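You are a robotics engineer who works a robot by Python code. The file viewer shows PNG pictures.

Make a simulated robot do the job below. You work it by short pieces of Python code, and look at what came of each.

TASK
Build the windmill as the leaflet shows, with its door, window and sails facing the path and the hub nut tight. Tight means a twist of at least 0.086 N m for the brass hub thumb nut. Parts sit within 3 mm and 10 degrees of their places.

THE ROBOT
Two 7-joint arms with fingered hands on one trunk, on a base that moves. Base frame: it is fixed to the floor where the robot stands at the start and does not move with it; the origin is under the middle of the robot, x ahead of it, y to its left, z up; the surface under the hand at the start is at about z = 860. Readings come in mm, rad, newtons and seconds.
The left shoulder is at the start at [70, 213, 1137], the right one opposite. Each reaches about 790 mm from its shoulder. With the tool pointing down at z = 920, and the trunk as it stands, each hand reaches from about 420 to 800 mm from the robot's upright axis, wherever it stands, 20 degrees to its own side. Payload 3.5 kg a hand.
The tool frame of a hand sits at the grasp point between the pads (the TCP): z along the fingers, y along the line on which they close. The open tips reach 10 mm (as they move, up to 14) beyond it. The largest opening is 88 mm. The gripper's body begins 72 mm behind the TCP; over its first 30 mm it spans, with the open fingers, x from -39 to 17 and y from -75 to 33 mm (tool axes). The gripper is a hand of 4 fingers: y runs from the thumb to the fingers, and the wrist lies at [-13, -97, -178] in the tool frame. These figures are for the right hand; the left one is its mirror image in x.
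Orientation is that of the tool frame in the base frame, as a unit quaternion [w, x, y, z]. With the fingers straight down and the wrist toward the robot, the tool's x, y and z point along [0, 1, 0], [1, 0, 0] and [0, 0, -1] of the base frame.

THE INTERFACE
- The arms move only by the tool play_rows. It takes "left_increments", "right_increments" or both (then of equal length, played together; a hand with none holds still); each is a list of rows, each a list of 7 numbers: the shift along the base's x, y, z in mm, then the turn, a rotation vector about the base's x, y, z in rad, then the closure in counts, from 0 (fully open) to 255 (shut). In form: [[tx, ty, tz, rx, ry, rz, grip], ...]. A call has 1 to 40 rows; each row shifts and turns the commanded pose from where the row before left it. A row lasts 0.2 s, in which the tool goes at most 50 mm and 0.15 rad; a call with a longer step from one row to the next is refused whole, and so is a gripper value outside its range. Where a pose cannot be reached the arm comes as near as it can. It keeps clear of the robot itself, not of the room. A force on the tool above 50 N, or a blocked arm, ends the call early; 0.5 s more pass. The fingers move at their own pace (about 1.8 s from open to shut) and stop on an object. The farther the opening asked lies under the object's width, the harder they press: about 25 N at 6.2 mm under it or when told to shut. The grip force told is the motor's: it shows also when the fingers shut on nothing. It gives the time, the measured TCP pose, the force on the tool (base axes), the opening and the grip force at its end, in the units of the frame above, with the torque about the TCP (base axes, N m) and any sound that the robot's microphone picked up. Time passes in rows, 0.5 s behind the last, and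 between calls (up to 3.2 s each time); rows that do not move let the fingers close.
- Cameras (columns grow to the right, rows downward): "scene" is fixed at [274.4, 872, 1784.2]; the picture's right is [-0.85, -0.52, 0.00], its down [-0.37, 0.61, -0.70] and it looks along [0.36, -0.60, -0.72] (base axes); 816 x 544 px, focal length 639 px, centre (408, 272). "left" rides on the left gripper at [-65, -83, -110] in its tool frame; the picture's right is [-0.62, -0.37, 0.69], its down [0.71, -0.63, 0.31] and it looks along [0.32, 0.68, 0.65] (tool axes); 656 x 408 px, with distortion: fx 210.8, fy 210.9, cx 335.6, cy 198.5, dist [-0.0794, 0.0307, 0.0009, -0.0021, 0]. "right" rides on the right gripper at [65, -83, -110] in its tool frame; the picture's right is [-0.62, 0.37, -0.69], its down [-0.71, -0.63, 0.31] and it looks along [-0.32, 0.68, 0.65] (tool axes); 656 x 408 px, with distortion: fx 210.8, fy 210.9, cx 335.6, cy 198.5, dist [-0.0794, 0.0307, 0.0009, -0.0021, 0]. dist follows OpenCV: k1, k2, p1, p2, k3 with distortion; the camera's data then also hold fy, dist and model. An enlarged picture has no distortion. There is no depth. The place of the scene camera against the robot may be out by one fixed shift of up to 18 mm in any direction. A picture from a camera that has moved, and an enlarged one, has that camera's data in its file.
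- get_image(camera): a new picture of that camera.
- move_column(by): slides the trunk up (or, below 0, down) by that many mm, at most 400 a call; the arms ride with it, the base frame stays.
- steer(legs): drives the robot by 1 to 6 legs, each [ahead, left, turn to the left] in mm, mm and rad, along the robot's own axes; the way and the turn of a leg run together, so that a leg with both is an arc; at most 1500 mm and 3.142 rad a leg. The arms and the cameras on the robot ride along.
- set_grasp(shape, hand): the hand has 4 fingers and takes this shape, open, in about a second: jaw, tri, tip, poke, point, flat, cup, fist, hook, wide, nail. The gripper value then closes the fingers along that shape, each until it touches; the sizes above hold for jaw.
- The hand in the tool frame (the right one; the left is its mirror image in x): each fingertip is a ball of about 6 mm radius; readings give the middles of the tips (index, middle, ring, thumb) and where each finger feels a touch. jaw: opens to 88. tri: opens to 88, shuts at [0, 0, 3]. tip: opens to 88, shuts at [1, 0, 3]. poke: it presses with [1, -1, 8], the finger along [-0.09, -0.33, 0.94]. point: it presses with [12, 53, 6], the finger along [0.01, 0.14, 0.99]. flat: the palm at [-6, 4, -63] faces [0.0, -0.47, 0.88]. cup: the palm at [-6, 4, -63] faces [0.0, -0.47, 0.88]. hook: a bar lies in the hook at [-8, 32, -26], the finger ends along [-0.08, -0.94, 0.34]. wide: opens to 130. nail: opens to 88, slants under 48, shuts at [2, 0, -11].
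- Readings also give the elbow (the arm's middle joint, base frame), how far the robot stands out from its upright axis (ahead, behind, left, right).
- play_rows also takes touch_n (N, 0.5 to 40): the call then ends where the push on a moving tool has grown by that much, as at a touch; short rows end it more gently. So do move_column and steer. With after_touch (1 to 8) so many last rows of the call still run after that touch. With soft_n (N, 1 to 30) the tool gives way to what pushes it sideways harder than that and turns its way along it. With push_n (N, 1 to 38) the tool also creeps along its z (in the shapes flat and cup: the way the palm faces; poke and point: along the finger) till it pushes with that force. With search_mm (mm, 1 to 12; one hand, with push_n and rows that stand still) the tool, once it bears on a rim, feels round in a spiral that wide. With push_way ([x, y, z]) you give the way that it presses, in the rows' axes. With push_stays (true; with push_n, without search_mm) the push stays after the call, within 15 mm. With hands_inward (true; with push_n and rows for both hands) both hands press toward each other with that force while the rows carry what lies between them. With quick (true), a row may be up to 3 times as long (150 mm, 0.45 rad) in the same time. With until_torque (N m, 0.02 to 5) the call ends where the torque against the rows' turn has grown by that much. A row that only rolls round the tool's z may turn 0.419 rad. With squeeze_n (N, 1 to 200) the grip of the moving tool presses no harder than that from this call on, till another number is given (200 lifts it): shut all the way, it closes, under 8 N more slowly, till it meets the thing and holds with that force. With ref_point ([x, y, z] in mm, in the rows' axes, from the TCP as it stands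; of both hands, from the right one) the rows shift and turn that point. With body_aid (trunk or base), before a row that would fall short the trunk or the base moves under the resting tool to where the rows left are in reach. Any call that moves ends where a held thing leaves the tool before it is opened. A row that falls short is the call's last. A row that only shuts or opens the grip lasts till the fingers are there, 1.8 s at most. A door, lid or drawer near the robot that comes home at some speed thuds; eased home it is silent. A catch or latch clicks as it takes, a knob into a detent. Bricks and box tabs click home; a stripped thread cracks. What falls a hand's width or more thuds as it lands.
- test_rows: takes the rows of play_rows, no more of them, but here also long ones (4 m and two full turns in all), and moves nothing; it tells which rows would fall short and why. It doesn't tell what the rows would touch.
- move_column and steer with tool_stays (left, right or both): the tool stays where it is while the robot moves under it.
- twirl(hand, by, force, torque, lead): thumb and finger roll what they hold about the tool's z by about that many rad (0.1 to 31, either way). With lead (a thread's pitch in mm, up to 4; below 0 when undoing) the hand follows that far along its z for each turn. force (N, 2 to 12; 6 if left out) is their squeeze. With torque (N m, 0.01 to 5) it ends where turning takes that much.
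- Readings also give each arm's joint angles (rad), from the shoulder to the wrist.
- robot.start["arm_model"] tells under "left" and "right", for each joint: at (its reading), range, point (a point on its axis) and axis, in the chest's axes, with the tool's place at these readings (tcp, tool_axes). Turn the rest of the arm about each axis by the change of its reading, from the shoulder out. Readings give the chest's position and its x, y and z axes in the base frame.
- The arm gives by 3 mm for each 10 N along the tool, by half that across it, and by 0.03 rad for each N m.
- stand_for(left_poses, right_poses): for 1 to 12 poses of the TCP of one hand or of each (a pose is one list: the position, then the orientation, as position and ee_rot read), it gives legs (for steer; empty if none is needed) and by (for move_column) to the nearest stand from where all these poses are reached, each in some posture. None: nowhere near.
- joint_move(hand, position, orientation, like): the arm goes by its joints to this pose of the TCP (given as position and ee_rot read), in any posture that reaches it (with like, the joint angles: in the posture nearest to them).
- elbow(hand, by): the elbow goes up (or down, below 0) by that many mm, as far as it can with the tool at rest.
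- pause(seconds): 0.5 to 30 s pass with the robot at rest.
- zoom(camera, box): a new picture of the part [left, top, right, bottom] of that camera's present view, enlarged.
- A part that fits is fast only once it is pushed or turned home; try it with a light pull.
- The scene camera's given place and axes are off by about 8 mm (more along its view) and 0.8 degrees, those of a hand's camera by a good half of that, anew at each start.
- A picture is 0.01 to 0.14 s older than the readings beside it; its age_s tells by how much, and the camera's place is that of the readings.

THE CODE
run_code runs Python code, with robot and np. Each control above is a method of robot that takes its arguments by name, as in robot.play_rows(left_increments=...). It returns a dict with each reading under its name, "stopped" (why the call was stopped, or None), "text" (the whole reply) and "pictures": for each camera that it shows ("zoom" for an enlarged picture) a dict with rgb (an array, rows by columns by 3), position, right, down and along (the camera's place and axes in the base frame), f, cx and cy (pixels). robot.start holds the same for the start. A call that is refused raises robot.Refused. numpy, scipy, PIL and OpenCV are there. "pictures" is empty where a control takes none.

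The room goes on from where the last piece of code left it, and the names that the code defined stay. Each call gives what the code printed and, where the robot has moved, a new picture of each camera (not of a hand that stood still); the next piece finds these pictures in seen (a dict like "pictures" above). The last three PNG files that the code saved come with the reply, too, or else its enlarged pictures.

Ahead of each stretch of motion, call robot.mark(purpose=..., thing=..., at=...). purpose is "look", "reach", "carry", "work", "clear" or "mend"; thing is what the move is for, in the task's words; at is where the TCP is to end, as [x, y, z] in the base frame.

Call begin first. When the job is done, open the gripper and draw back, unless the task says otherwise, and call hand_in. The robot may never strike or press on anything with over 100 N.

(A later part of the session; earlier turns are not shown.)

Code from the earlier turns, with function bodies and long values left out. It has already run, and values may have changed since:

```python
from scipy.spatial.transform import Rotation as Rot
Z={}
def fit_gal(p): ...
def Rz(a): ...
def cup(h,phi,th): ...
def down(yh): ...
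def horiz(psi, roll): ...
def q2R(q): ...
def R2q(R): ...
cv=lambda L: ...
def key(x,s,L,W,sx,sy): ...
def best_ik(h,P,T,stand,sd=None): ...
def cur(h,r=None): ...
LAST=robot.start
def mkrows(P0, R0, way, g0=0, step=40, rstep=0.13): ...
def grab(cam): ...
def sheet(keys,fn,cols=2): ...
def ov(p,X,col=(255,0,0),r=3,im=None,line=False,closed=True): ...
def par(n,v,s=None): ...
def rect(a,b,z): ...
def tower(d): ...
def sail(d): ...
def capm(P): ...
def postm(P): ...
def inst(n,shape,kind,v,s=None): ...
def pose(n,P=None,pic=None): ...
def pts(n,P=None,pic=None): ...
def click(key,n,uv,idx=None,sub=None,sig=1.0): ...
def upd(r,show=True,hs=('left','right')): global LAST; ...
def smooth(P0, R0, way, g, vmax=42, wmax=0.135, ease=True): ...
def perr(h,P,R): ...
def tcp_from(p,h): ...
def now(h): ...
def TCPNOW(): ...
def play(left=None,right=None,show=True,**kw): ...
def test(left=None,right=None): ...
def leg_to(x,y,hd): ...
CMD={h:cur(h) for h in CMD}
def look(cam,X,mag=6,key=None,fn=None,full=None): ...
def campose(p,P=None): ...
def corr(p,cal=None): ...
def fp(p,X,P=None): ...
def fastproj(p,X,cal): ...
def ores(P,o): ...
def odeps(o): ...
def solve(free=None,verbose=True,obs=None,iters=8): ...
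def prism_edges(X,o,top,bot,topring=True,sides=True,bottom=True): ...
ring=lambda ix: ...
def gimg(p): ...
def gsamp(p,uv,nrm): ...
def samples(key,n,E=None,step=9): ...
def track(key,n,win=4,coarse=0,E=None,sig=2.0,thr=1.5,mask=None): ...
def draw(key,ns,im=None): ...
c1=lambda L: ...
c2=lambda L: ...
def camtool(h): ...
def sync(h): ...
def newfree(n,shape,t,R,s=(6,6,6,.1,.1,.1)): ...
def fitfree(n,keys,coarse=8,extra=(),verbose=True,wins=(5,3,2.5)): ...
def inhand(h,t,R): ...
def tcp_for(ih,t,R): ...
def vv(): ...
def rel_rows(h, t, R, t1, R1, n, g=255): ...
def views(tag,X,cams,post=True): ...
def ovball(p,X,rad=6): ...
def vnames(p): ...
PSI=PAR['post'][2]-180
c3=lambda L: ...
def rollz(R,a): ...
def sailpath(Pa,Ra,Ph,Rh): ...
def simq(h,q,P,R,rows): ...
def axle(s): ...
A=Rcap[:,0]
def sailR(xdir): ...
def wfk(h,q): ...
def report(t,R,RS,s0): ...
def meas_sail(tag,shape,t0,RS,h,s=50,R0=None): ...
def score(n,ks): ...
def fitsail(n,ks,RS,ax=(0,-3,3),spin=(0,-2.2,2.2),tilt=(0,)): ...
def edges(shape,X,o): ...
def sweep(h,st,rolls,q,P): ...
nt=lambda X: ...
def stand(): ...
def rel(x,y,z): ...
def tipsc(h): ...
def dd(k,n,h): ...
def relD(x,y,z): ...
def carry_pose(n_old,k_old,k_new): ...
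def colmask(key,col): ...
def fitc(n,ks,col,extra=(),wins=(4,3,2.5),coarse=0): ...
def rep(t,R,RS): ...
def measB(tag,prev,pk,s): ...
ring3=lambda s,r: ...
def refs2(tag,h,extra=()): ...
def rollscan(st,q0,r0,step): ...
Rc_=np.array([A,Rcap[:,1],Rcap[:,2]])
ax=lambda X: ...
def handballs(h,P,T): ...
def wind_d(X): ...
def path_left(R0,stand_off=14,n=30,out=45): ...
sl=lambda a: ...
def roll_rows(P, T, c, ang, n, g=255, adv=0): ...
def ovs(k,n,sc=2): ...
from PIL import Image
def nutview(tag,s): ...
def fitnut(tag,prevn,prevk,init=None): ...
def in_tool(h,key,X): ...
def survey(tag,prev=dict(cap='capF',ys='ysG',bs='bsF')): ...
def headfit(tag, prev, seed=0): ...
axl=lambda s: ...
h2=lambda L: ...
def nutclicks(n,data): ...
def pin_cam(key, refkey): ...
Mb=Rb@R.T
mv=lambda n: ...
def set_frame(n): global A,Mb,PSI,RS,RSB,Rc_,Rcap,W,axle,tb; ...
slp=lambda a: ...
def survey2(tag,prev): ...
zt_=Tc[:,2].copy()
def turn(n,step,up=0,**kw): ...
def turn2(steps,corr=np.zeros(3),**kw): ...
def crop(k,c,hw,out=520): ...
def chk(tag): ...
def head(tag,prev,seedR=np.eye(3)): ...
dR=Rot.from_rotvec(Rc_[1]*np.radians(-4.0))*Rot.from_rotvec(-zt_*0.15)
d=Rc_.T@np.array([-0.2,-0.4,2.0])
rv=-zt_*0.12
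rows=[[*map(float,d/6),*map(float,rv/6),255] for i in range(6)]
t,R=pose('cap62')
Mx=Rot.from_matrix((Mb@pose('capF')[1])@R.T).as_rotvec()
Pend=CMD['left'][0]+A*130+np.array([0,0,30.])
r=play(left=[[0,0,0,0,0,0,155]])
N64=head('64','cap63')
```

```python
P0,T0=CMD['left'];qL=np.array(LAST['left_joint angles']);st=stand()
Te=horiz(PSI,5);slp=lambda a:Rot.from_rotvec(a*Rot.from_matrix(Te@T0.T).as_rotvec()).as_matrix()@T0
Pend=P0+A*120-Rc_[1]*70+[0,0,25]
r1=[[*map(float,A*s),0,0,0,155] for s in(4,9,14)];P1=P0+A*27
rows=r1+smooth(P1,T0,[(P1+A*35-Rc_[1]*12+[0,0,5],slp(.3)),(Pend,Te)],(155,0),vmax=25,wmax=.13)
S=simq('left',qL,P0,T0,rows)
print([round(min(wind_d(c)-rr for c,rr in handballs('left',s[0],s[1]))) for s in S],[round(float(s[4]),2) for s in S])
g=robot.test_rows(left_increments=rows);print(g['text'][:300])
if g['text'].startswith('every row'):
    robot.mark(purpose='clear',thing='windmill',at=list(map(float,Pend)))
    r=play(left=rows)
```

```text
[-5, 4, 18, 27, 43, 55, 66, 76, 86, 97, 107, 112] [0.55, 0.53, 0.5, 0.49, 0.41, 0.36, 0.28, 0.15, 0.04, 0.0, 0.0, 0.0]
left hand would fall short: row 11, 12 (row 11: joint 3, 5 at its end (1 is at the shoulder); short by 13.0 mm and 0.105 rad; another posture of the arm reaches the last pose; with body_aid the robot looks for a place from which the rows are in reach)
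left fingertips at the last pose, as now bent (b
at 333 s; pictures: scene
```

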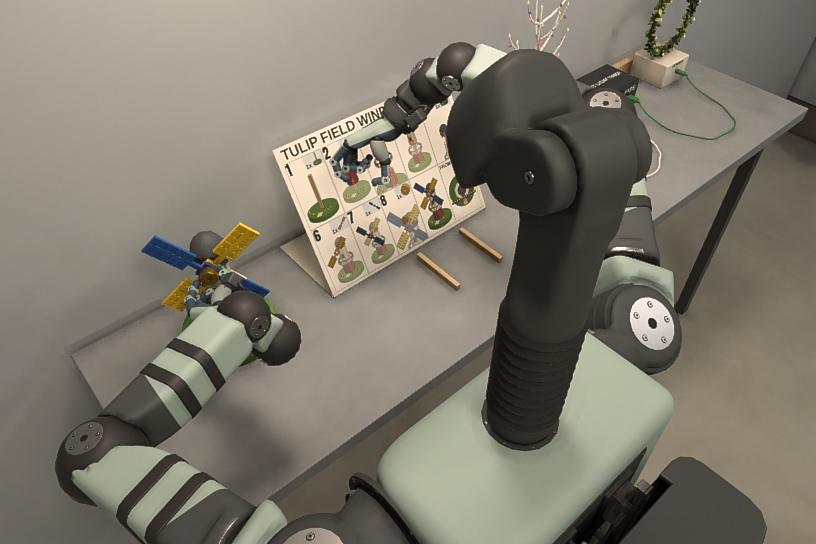

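```python
cands={}
for name,(back,side,up,ro,psi) in dict(a=(100,0,0,None,0),b=(100,0,0,30,0),c=(100,20,-10,10,0),d=(110,0,0,-20,0),e=(100,0,0,0,-10)).items():
    Te=T0 if ro is None else horiz(PSI+psi,ro);Pe=P0+A*back+Rc_[1]*side+[0,0,up]
    rows=r1+smooth(P1,T0,[(Pe,Te)],(155,0),vmax=25,wmax=.13);S=simq('left',qL,P0,T0,rows)
    g=robot.test_rows(left_increments=rows);cands[name]=(rows,Pe)
    print(name,len(rows),g['text'].split('\n')[0][:110],[round(min(wind_d(c)-rr for c,rr in handballs('left',s[0],s[1]))) for s in S][-3:],round(min(float(s[4]) for s in S),2),S[-1][2])
```

```text
a 7 every row is in reach [55, 78, 91] 0.24 [1.35 0.74 1.43 2.27 0.08 1.63 0.61]
b 9 every row is in reach [69, 83, 91] 0.24 [ 0.66  0.51  2.1   2.28 -1.1   1.55 -0.69]
c 11 every row is in reach [76, 87, 92] 0.17 [ 0.49  0.23  2.4   2.27 -1.23  1.67 -0.91]
d 15 left hand would fall short: row 13, 14 (row 13: joint 3, 5 at its end (1 is at the shoulder); short by 4.0 mm  [90, 97, 101] 0.0 [ 0.52  0.12  2.57  2.19 -1.47  2.01 -1.1 ]
e 13 left hand would fall short: row 12 (row 12: joint 3, 5 at its end (1 is at the shoulder); short by 8.0 mm and  [79, 87, 91] 0.0 [ 0.55  0.14  2.57  2.15 -1.47  2.01 -1.42]
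at 333 s; pictures: scene
```

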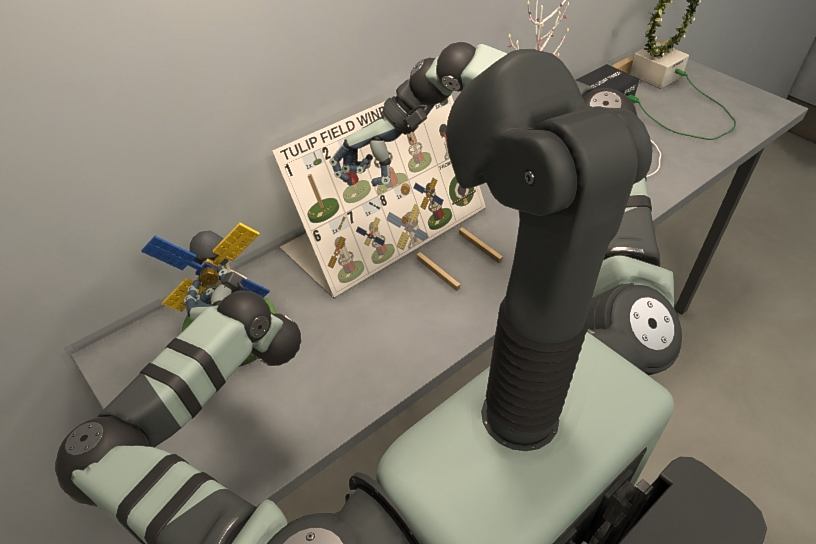

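```python
rows=[[*map(float,A*s),0,0,0,g] for s,g in zip((3,5,8,12,18,22,20,12),(155,155,155,155,110,60,20,0))]
print(robot.test_rows(left_increments=rows)['text'].split('\n')[0])
robot.mark(purpose='clear',thing='windmill',at=list(map(float,P0+A*100)))
r=play(left=rows)
```

```text
every row is in reach
t 335.6 stopped: None
left [ 826.3  503.5 1064.2] F [0.4, 0.1, 0.7] T [0.02, 0.02, 0.0] w 77.4 g 0.1 q [0.82 0.59 2.2  2.27 1.05 1.7  0.97]
  err left [0.88 2.17 1.96] [ 0.16  0.2  -0.04]
at 336 s; pictures: scene, left
```

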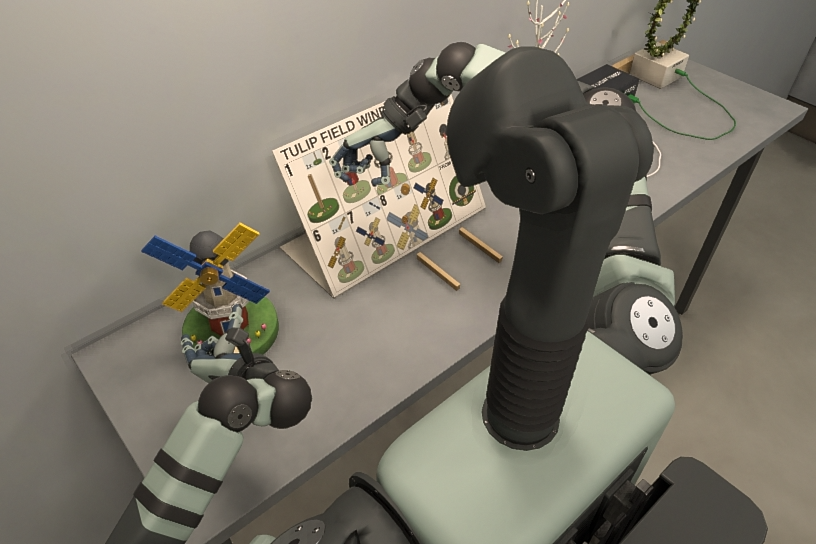

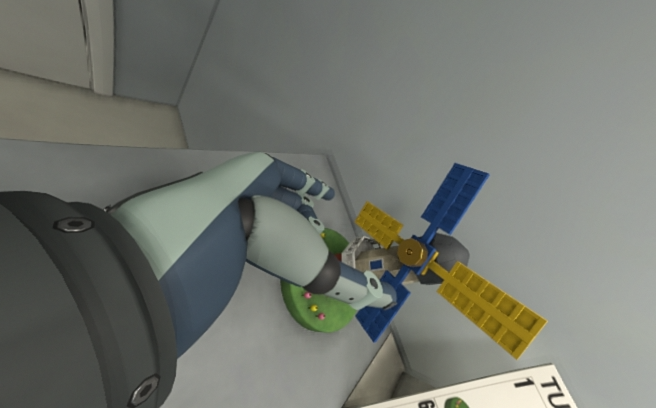

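```python
prev={sh:pose(sh+'51') for sh in('post','red','gal','ut')};prev.update({sh:pose(N64[sh]) for sh in('cap','ys','bs')})
N65=survey2('65',prev)
print('stud tip',ax(pts(N65['cap'])[25]))
za=robot.zoom(camera='scene',box=[318,150,498,300]);zb=robot.zoom(camera='scene',box=[120,215,330,375])
ia=[v for v in za['pictures'].values()][0]['rgb'];ib=[v for v in zb['pictures'].values()][0]['rgb']
look('right',axle(48),8,'O65n');look('left',axle(50),6,'H65n')
sheet([ia,ib,Z['O65n']['rgb'],Z['H65n']['rgb']],'z1.png')
```

```text
{'O65p:post65': 0.5, 'S65p:post65': 2.0, 'H65p:post65': 0.5, 'O65p:red65': 0.8, 'O65p:gal65': 0.4, 'S65p:red65': 1.0, 'S65p:gal65': 0.3, 'H65t:red65': 1.7, 'H65t:gal65': 0.9, 'O65c:ut65': 0.4, 'S65s:ut65': 0.5, 'H65t:ut65': 0.8, 'O65c:cap65': 0.9, 'S65c:cap65': 0.7, 'H65s:bs65': 0.5, 'H65s:ys65': 0.7, 'S65s:bs65': 1.1, 'S65s:ys65': 0.5}
v_right81 [-0.8  -4.54  2.12 -0.   -0.   -0.  ] +- [0.58 0.6  0.56 0.   0.   0.  ]
v_left81 [-0.84 -2.68  0.37 -0.   -0.   -0.  ] +- [0.83 1.   1.11 0.   0.   0.  ]
base shift [ 5.85 26.93 -0.4 ] yaw -16.390764449068833
red shift [-0.14  1.24  0.9 ] rot [-0.73 -1.52 -0.59]
gal shift [-0.49  1.32  1.34] rot [ 0.24  0.03 -0.59]
ut shift [-0.48  1.11  1.3 ] rot [-0.06  0.16 -1.36]
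cap shift [-0.01  1.78  1.68] rot [-0.32  0.97 -1.12]
ys shift [-0.7   0.95 -0.01] rot [-0.74  1.7   0.02]
bs shift [-0.71  0.98 -0.14] rot [-1.87  0.72 -0.23]
stud tip [60.57  0.68  0.67]
at 336 s; pictures: z2.png, z1.png
```

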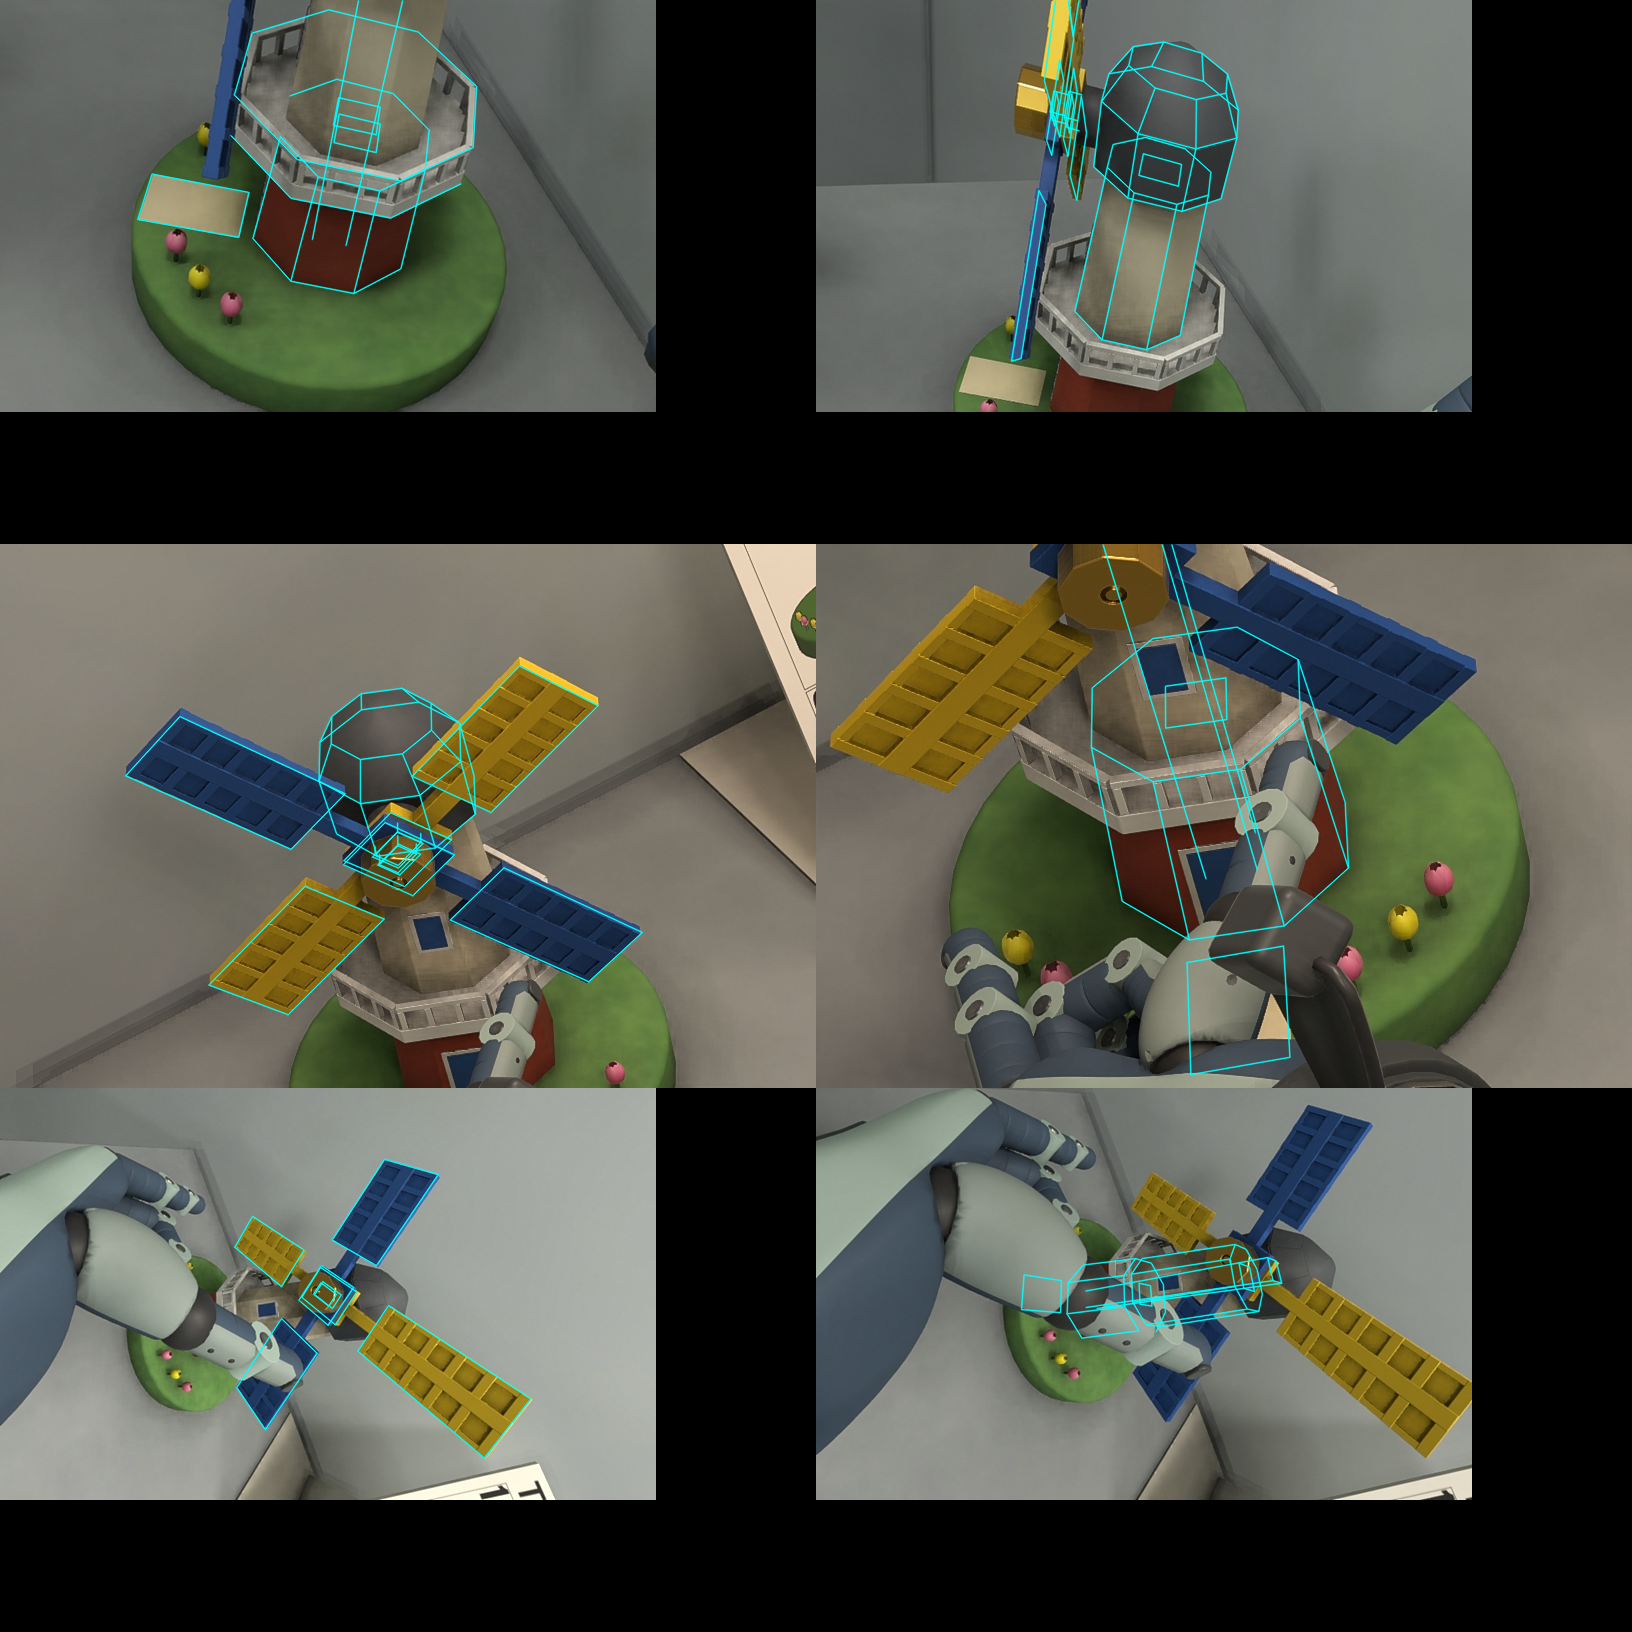

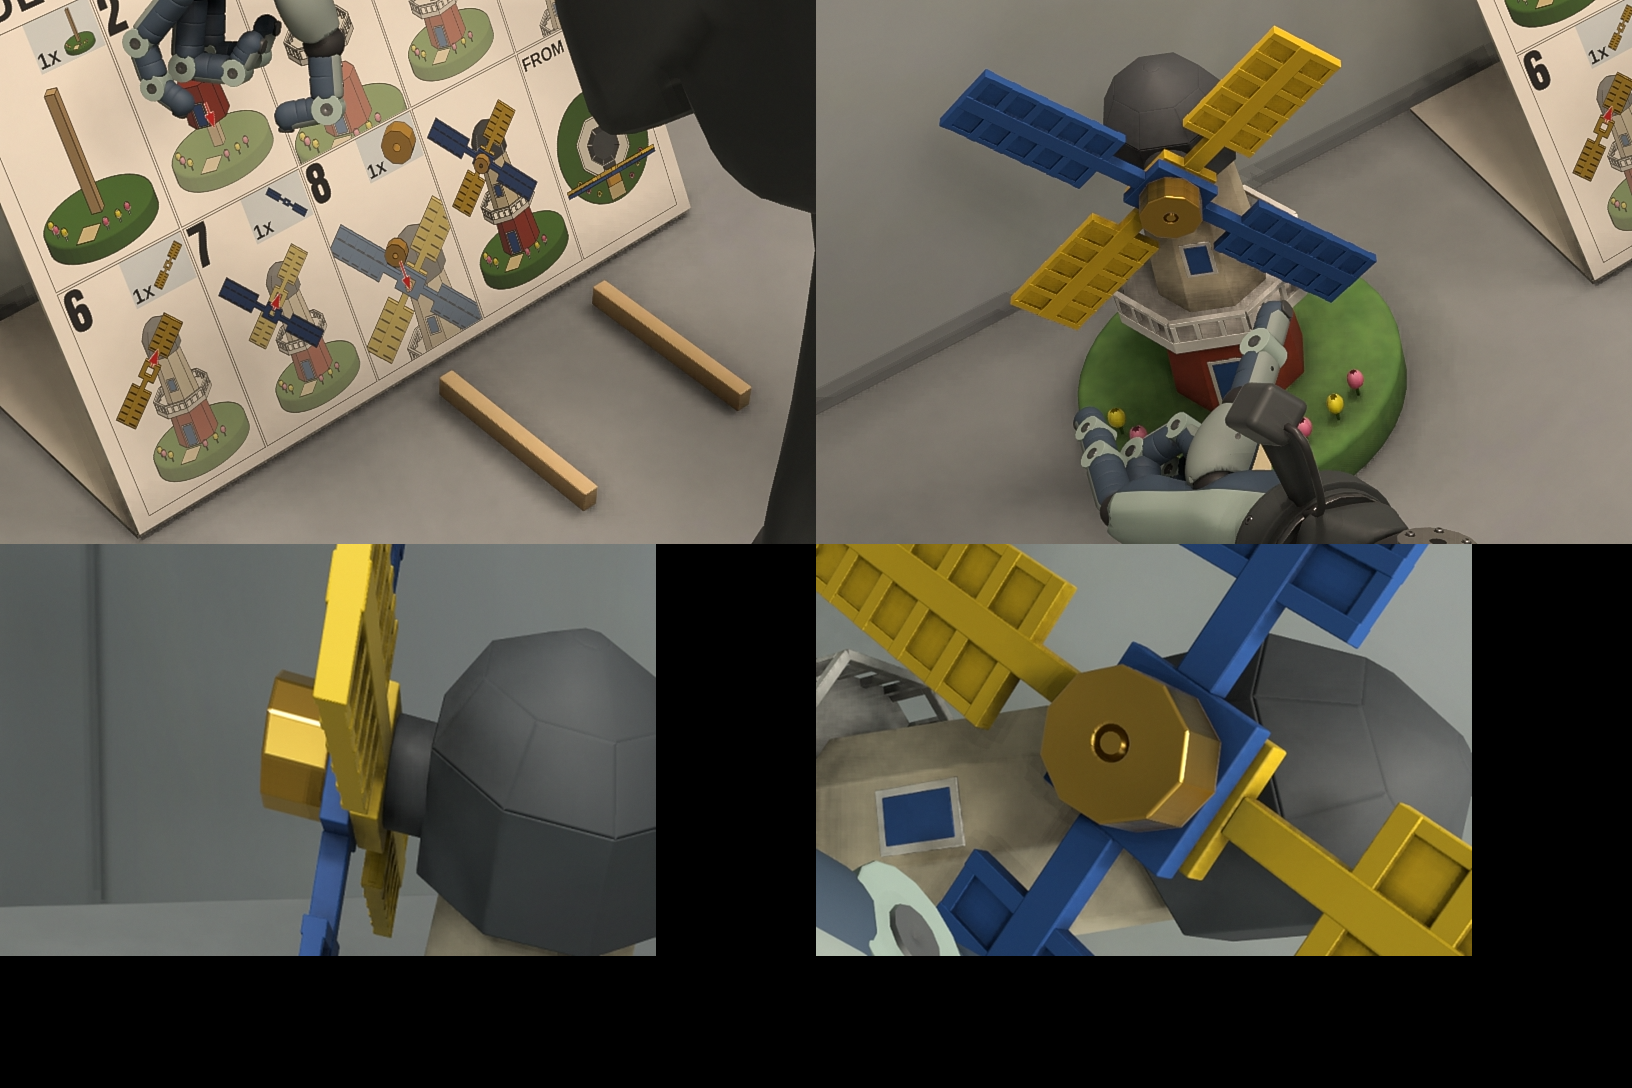

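```python
a=np.array(robot.start['pictures']['scene']['rgb'],np.uint8);b=np.array(robot.get_image(camera='scene')['pictures']['scene']['rgb'],np.uint8)
Image.fromarray(np.hstack([a,b])).save('z1.png')
```

```text
at 336 s; pictures: z1.png
```

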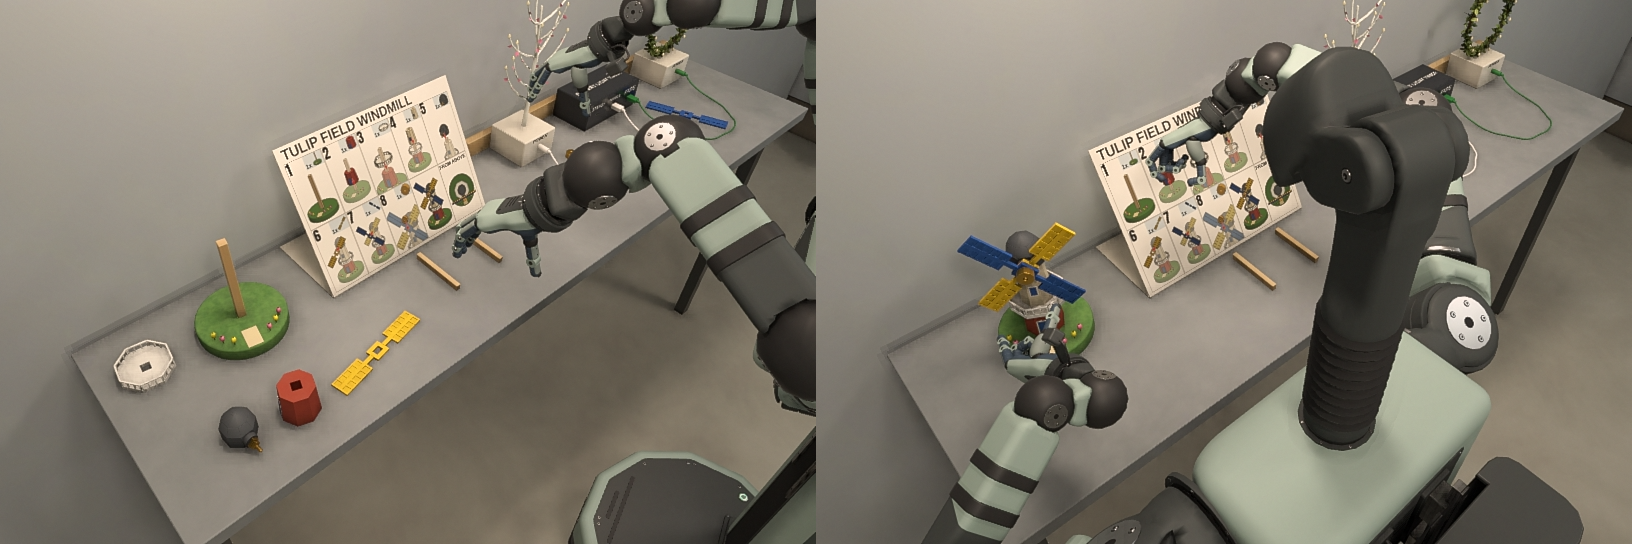

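Request:
hand_in()

```text
Handed in.
```

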